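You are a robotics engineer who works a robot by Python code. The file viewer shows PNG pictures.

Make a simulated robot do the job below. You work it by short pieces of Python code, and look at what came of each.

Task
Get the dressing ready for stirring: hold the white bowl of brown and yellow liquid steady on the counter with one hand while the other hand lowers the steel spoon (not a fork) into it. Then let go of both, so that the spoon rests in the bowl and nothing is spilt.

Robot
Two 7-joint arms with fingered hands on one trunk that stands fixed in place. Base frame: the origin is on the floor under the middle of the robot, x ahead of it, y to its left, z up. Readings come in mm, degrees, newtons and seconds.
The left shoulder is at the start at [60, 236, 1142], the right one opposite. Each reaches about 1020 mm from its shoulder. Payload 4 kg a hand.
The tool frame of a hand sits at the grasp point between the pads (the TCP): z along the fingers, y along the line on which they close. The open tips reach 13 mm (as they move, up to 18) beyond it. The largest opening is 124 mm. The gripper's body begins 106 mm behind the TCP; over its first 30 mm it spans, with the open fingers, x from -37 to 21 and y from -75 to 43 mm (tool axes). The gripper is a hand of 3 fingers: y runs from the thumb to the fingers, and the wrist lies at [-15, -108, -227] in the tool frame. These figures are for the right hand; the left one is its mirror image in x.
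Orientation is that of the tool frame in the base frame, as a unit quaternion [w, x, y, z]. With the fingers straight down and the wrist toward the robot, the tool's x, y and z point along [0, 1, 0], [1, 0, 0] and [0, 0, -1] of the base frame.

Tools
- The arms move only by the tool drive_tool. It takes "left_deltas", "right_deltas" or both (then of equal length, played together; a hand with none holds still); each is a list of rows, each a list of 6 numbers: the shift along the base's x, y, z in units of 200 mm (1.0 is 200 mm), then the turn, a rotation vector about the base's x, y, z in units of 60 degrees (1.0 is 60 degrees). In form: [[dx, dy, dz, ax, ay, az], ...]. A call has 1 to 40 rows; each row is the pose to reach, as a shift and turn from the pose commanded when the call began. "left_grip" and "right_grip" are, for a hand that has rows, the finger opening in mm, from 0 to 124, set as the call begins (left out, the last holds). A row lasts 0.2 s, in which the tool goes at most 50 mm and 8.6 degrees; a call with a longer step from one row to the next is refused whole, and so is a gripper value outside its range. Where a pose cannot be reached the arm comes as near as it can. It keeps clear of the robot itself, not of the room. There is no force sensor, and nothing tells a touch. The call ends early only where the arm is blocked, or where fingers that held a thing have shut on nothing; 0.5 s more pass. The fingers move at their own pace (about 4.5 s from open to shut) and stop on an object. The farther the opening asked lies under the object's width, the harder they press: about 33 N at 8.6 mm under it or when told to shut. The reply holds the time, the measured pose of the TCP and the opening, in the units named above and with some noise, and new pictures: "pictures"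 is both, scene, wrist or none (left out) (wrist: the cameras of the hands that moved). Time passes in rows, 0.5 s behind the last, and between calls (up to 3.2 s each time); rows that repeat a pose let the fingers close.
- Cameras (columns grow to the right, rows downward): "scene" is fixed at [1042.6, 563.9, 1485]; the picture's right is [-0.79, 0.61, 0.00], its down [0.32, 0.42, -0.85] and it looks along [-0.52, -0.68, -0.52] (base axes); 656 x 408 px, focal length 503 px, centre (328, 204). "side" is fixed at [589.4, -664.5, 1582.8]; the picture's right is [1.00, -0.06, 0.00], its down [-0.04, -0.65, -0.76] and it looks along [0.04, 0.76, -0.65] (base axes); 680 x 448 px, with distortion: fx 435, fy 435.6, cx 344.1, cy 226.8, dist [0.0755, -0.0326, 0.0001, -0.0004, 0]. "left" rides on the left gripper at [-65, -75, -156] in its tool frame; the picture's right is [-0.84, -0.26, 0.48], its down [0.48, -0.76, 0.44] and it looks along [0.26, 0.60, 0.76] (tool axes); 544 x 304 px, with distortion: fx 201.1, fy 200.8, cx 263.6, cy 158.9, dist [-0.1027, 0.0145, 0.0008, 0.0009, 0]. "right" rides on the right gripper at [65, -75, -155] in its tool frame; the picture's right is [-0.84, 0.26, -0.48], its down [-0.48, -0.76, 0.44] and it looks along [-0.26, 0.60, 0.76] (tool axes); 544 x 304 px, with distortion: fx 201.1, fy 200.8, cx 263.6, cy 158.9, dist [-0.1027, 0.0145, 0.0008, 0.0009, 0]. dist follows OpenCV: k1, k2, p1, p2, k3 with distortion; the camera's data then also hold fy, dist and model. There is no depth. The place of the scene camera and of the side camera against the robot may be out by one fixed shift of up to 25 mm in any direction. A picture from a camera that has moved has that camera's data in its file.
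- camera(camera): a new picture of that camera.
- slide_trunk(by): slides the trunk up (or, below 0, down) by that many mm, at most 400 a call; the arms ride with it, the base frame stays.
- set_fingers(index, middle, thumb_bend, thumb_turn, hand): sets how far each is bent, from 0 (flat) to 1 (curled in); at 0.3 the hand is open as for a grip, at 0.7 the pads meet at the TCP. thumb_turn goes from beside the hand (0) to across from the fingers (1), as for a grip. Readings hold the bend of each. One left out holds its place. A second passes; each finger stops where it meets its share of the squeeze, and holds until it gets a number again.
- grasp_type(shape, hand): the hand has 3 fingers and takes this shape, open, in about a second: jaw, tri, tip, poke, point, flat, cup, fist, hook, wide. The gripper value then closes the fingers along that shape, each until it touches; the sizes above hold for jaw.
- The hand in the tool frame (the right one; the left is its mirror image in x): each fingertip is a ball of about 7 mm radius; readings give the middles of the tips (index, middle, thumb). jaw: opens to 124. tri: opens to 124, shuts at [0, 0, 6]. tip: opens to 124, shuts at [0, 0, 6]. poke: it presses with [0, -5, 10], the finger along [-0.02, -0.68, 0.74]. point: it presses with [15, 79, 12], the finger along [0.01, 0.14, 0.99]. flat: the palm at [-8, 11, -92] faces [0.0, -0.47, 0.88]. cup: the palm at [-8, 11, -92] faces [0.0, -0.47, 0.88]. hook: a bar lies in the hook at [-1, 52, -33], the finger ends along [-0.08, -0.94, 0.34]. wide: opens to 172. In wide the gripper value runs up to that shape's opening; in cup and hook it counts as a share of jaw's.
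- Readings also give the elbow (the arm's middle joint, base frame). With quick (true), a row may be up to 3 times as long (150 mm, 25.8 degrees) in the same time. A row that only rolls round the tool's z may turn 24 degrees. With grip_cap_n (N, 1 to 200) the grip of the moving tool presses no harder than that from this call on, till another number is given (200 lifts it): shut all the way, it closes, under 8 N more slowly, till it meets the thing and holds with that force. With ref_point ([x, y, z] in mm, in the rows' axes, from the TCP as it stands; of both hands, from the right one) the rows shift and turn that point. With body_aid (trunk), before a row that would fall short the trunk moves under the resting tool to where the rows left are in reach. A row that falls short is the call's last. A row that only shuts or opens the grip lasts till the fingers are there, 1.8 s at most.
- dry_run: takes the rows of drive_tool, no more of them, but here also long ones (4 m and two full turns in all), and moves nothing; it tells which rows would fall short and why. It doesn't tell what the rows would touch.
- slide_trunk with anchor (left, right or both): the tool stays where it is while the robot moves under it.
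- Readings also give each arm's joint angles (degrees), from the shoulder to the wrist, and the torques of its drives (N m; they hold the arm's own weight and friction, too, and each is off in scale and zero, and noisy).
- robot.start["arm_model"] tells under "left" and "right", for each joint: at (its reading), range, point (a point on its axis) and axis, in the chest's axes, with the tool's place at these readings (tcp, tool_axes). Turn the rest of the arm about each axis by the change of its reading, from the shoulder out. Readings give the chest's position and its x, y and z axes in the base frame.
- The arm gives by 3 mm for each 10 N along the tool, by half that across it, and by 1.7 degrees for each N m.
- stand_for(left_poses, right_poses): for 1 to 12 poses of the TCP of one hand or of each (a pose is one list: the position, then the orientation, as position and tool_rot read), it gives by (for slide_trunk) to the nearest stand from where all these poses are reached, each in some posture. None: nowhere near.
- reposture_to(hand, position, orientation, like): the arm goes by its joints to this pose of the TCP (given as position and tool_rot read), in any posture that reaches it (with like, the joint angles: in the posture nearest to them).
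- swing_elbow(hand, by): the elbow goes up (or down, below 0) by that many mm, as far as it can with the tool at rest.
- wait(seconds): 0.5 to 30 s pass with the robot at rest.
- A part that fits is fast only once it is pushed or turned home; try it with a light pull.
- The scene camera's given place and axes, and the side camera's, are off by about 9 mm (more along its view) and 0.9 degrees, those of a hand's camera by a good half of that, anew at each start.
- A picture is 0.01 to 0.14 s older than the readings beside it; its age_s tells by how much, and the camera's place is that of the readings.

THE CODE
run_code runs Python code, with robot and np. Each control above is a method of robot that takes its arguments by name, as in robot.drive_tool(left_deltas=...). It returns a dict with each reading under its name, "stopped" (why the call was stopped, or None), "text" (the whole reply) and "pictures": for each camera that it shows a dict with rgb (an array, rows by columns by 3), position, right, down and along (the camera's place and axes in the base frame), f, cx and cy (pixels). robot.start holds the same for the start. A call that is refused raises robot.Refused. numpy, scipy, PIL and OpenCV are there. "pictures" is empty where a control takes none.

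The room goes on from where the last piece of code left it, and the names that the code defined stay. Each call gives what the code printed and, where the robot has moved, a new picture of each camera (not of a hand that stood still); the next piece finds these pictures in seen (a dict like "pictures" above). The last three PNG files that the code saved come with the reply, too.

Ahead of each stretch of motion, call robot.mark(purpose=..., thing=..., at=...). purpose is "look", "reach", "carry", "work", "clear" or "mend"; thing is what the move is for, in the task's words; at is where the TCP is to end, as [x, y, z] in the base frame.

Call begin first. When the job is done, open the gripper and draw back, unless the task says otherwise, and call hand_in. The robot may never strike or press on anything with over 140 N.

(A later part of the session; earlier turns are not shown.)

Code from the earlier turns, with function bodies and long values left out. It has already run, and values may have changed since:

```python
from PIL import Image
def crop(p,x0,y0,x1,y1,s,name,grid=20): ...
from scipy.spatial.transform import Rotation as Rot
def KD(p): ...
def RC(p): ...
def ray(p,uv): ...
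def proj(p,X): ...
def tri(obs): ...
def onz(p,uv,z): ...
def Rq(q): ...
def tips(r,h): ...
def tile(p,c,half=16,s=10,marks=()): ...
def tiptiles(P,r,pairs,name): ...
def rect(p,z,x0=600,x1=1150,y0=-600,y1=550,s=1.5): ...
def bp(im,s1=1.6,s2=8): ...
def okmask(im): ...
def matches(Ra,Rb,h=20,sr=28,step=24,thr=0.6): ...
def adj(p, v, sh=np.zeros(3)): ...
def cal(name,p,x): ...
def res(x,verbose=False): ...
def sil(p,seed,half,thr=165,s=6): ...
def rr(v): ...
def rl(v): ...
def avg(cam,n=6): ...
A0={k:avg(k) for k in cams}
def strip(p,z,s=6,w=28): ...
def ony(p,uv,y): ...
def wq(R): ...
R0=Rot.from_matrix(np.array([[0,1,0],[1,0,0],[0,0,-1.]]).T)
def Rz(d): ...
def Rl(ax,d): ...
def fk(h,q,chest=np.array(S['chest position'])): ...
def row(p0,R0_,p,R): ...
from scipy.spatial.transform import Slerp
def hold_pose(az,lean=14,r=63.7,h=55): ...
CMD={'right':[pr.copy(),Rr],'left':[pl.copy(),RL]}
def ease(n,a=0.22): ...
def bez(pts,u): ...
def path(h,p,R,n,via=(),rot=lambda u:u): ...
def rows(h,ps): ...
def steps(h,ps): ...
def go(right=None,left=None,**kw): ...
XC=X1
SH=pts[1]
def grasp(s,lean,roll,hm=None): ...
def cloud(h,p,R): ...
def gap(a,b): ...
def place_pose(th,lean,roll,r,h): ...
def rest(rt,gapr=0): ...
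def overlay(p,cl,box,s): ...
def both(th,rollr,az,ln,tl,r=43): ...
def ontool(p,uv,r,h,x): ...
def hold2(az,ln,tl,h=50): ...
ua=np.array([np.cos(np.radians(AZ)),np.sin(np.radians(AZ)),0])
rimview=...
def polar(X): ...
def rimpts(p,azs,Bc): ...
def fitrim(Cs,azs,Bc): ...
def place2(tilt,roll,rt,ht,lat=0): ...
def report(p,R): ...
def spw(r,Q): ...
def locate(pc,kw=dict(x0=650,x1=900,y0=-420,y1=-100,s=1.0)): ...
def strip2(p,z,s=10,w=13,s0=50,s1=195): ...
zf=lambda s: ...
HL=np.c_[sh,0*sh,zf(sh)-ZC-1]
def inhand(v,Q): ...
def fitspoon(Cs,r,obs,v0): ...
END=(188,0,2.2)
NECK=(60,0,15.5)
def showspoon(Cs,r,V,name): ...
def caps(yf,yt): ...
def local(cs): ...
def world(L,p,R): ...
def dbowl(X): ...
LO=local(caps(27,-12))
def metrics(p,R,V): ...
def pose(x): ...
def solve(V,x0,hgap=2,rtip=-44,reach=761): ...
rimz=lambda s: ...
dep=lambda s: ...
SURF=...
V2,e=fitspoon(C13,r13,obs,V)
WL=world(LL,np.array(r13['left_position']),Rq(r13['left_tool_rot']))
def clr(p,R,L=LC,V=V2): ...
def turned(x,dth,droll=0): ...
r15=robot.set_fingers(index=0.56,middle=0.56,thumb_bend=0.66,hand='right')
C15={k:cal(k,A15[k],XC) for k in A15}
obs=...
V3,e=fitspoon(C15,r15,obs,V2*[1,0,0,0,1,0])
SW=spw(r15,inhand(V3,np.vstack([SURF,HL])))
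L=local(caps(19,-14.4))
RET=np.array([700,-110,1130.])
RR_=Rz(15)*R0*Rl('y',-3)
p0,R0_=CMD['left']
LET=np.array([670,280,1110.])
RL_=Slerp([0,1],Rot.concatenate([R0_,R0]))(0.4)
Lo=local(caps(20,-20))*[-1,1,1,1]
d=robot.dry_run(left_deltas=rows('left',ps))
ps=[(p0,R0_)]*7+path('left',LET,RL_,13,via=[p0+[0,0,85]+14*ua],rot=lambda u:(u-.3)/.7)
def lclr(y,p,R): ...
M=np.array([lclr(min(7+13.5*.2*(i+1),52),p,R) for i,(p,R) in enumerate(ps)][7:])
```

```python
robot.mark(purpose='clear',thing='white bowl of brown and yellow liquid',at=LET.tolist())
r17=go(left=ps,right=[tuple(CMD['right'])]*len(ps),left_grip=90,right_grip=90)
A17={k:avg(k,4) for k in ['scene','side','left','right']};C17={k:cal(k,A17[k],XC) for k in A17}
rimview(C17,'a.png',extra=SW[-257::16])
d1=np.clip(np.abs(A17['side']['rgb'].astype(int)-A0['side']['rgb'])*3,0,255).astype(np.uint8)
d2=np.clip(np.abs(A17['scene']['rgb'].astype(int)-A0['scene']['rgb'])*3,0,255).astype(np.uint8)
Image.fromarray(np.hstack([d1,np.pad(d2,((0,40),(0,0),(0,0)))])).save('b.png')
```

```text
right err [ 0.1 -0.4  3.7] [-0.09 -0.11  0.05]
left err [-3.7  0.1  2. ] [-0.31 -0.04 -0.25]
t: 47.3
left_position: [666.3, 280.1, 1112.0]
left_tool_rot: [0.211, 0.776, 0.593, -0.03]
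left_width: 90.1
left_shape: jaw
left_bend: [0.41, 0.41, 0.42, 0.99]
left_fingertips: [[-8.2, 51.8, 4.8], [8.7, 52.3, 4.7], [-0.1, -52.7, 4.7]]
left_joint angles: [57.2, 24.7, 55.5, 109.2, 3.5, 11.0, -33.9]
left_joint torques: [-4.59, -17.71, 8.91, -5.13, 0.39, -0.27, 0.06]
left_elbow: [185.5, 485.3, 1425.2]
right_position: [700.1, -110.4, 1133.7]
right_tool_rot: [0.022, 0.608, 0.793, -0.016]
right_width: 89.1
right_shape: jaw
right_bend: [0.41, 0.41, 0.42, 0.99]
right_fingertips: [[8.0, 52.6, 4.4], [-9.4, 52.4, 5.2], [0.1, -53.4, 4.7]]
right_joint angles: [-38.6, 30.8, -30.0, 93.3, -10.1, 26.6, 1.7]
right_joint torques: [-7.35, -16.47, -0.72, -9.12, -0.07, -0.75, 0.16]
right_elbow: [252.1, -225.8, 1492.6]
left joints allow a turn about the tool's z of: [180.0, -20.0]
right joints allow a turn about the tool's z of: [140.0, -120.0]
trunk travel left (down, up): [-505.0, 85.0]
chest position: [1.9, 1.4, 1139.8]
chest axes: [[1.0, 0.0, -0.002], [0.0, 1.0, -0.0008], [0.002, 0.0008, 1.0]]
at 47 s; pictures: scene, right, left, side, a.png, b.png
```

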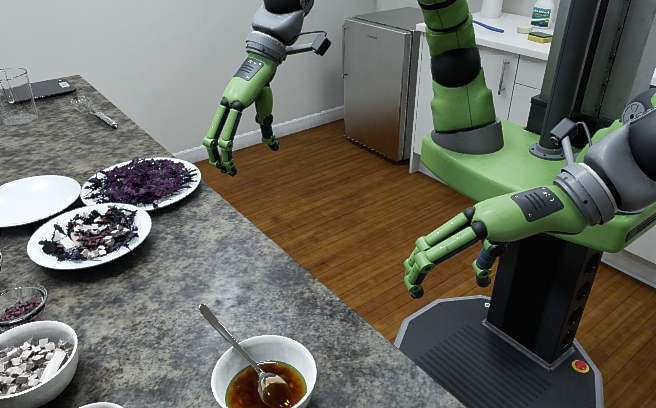

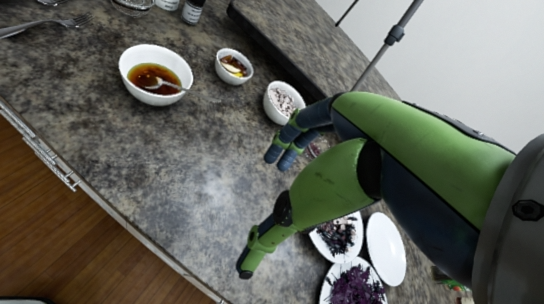

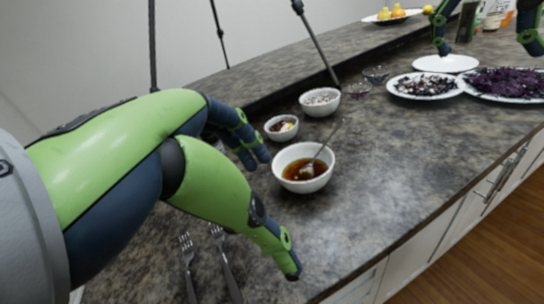

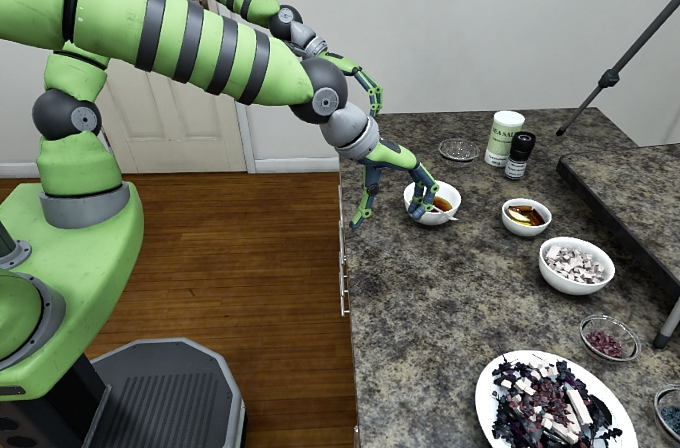

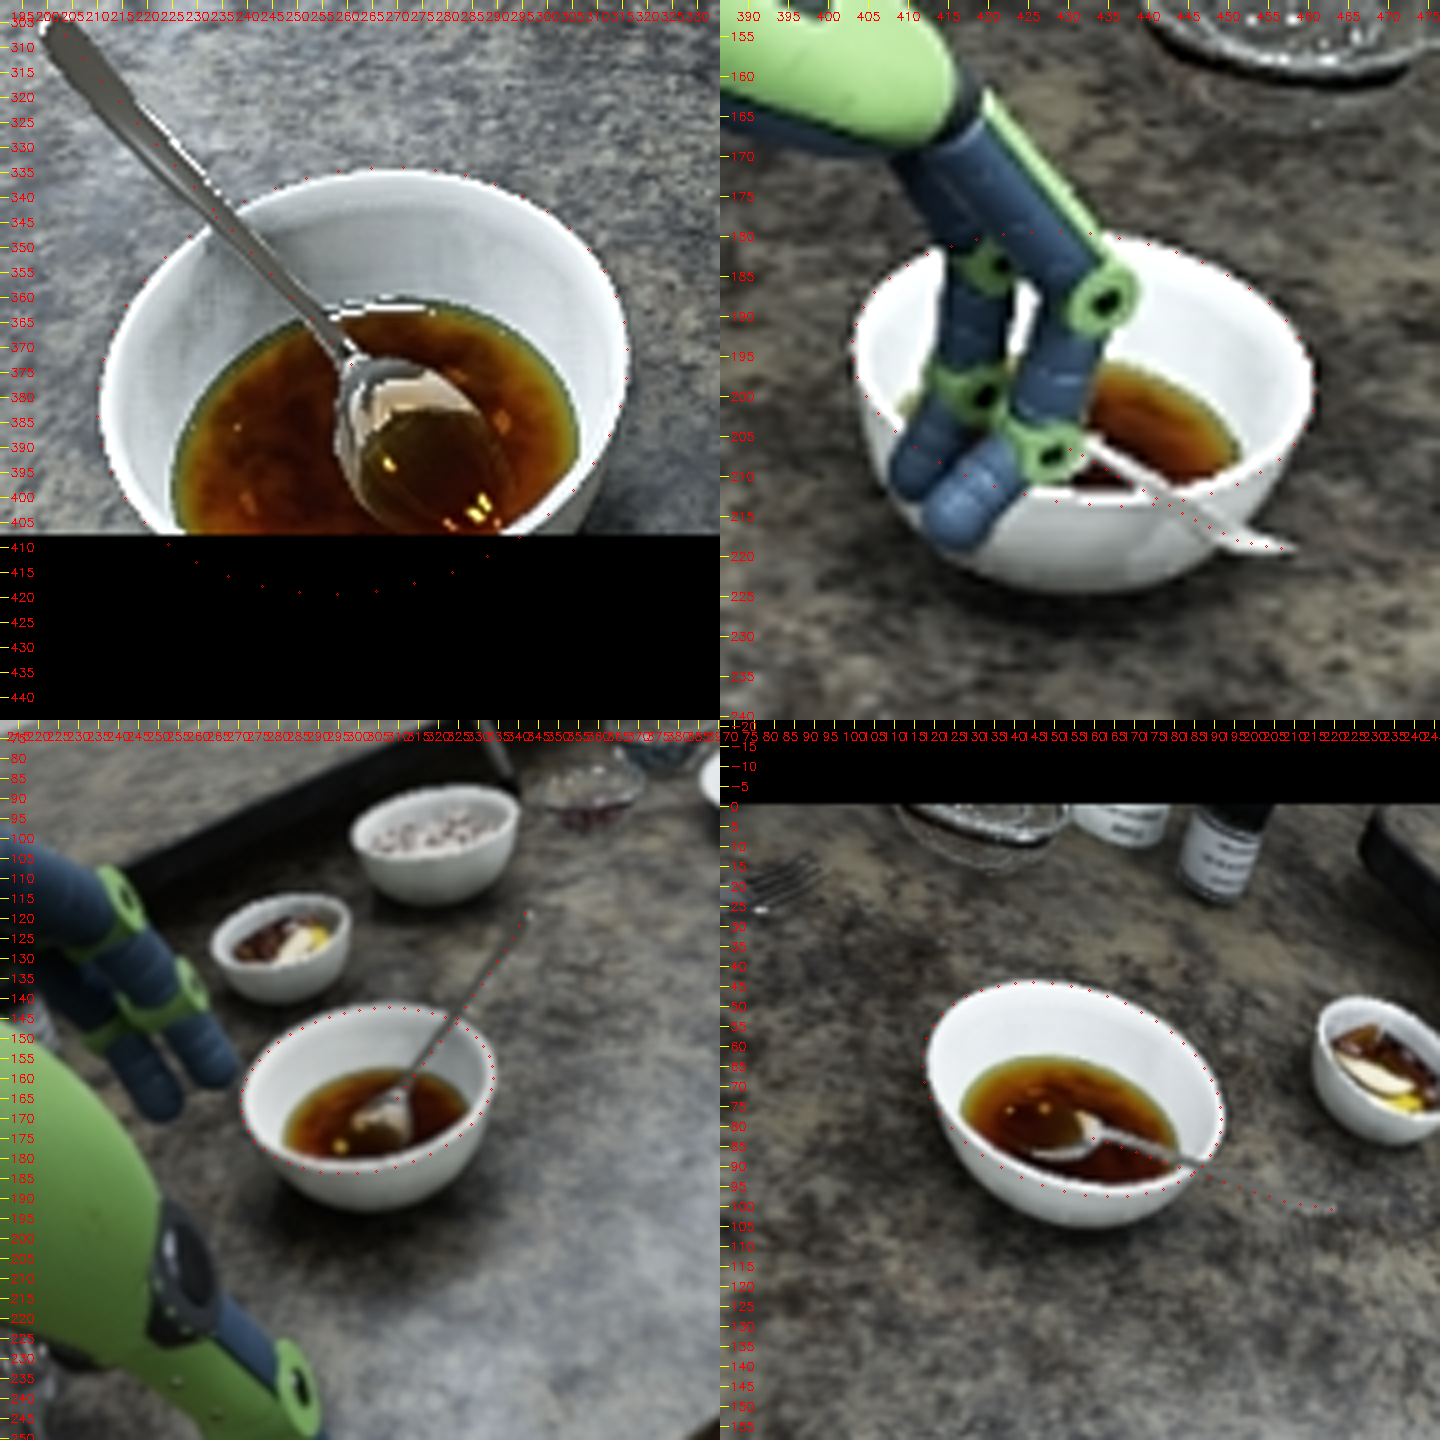

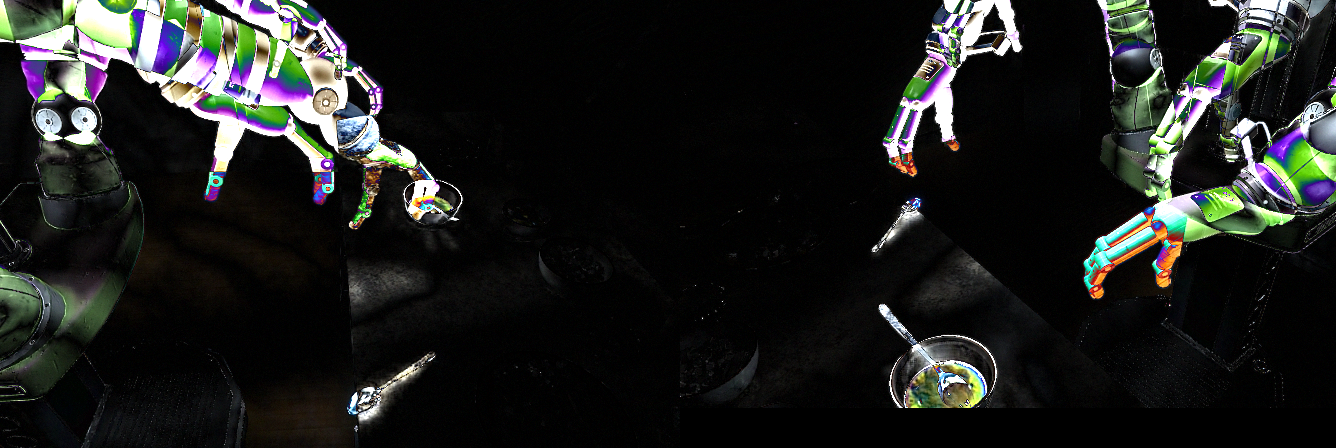

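Request:
hand_in()

```text
Handed in.
```

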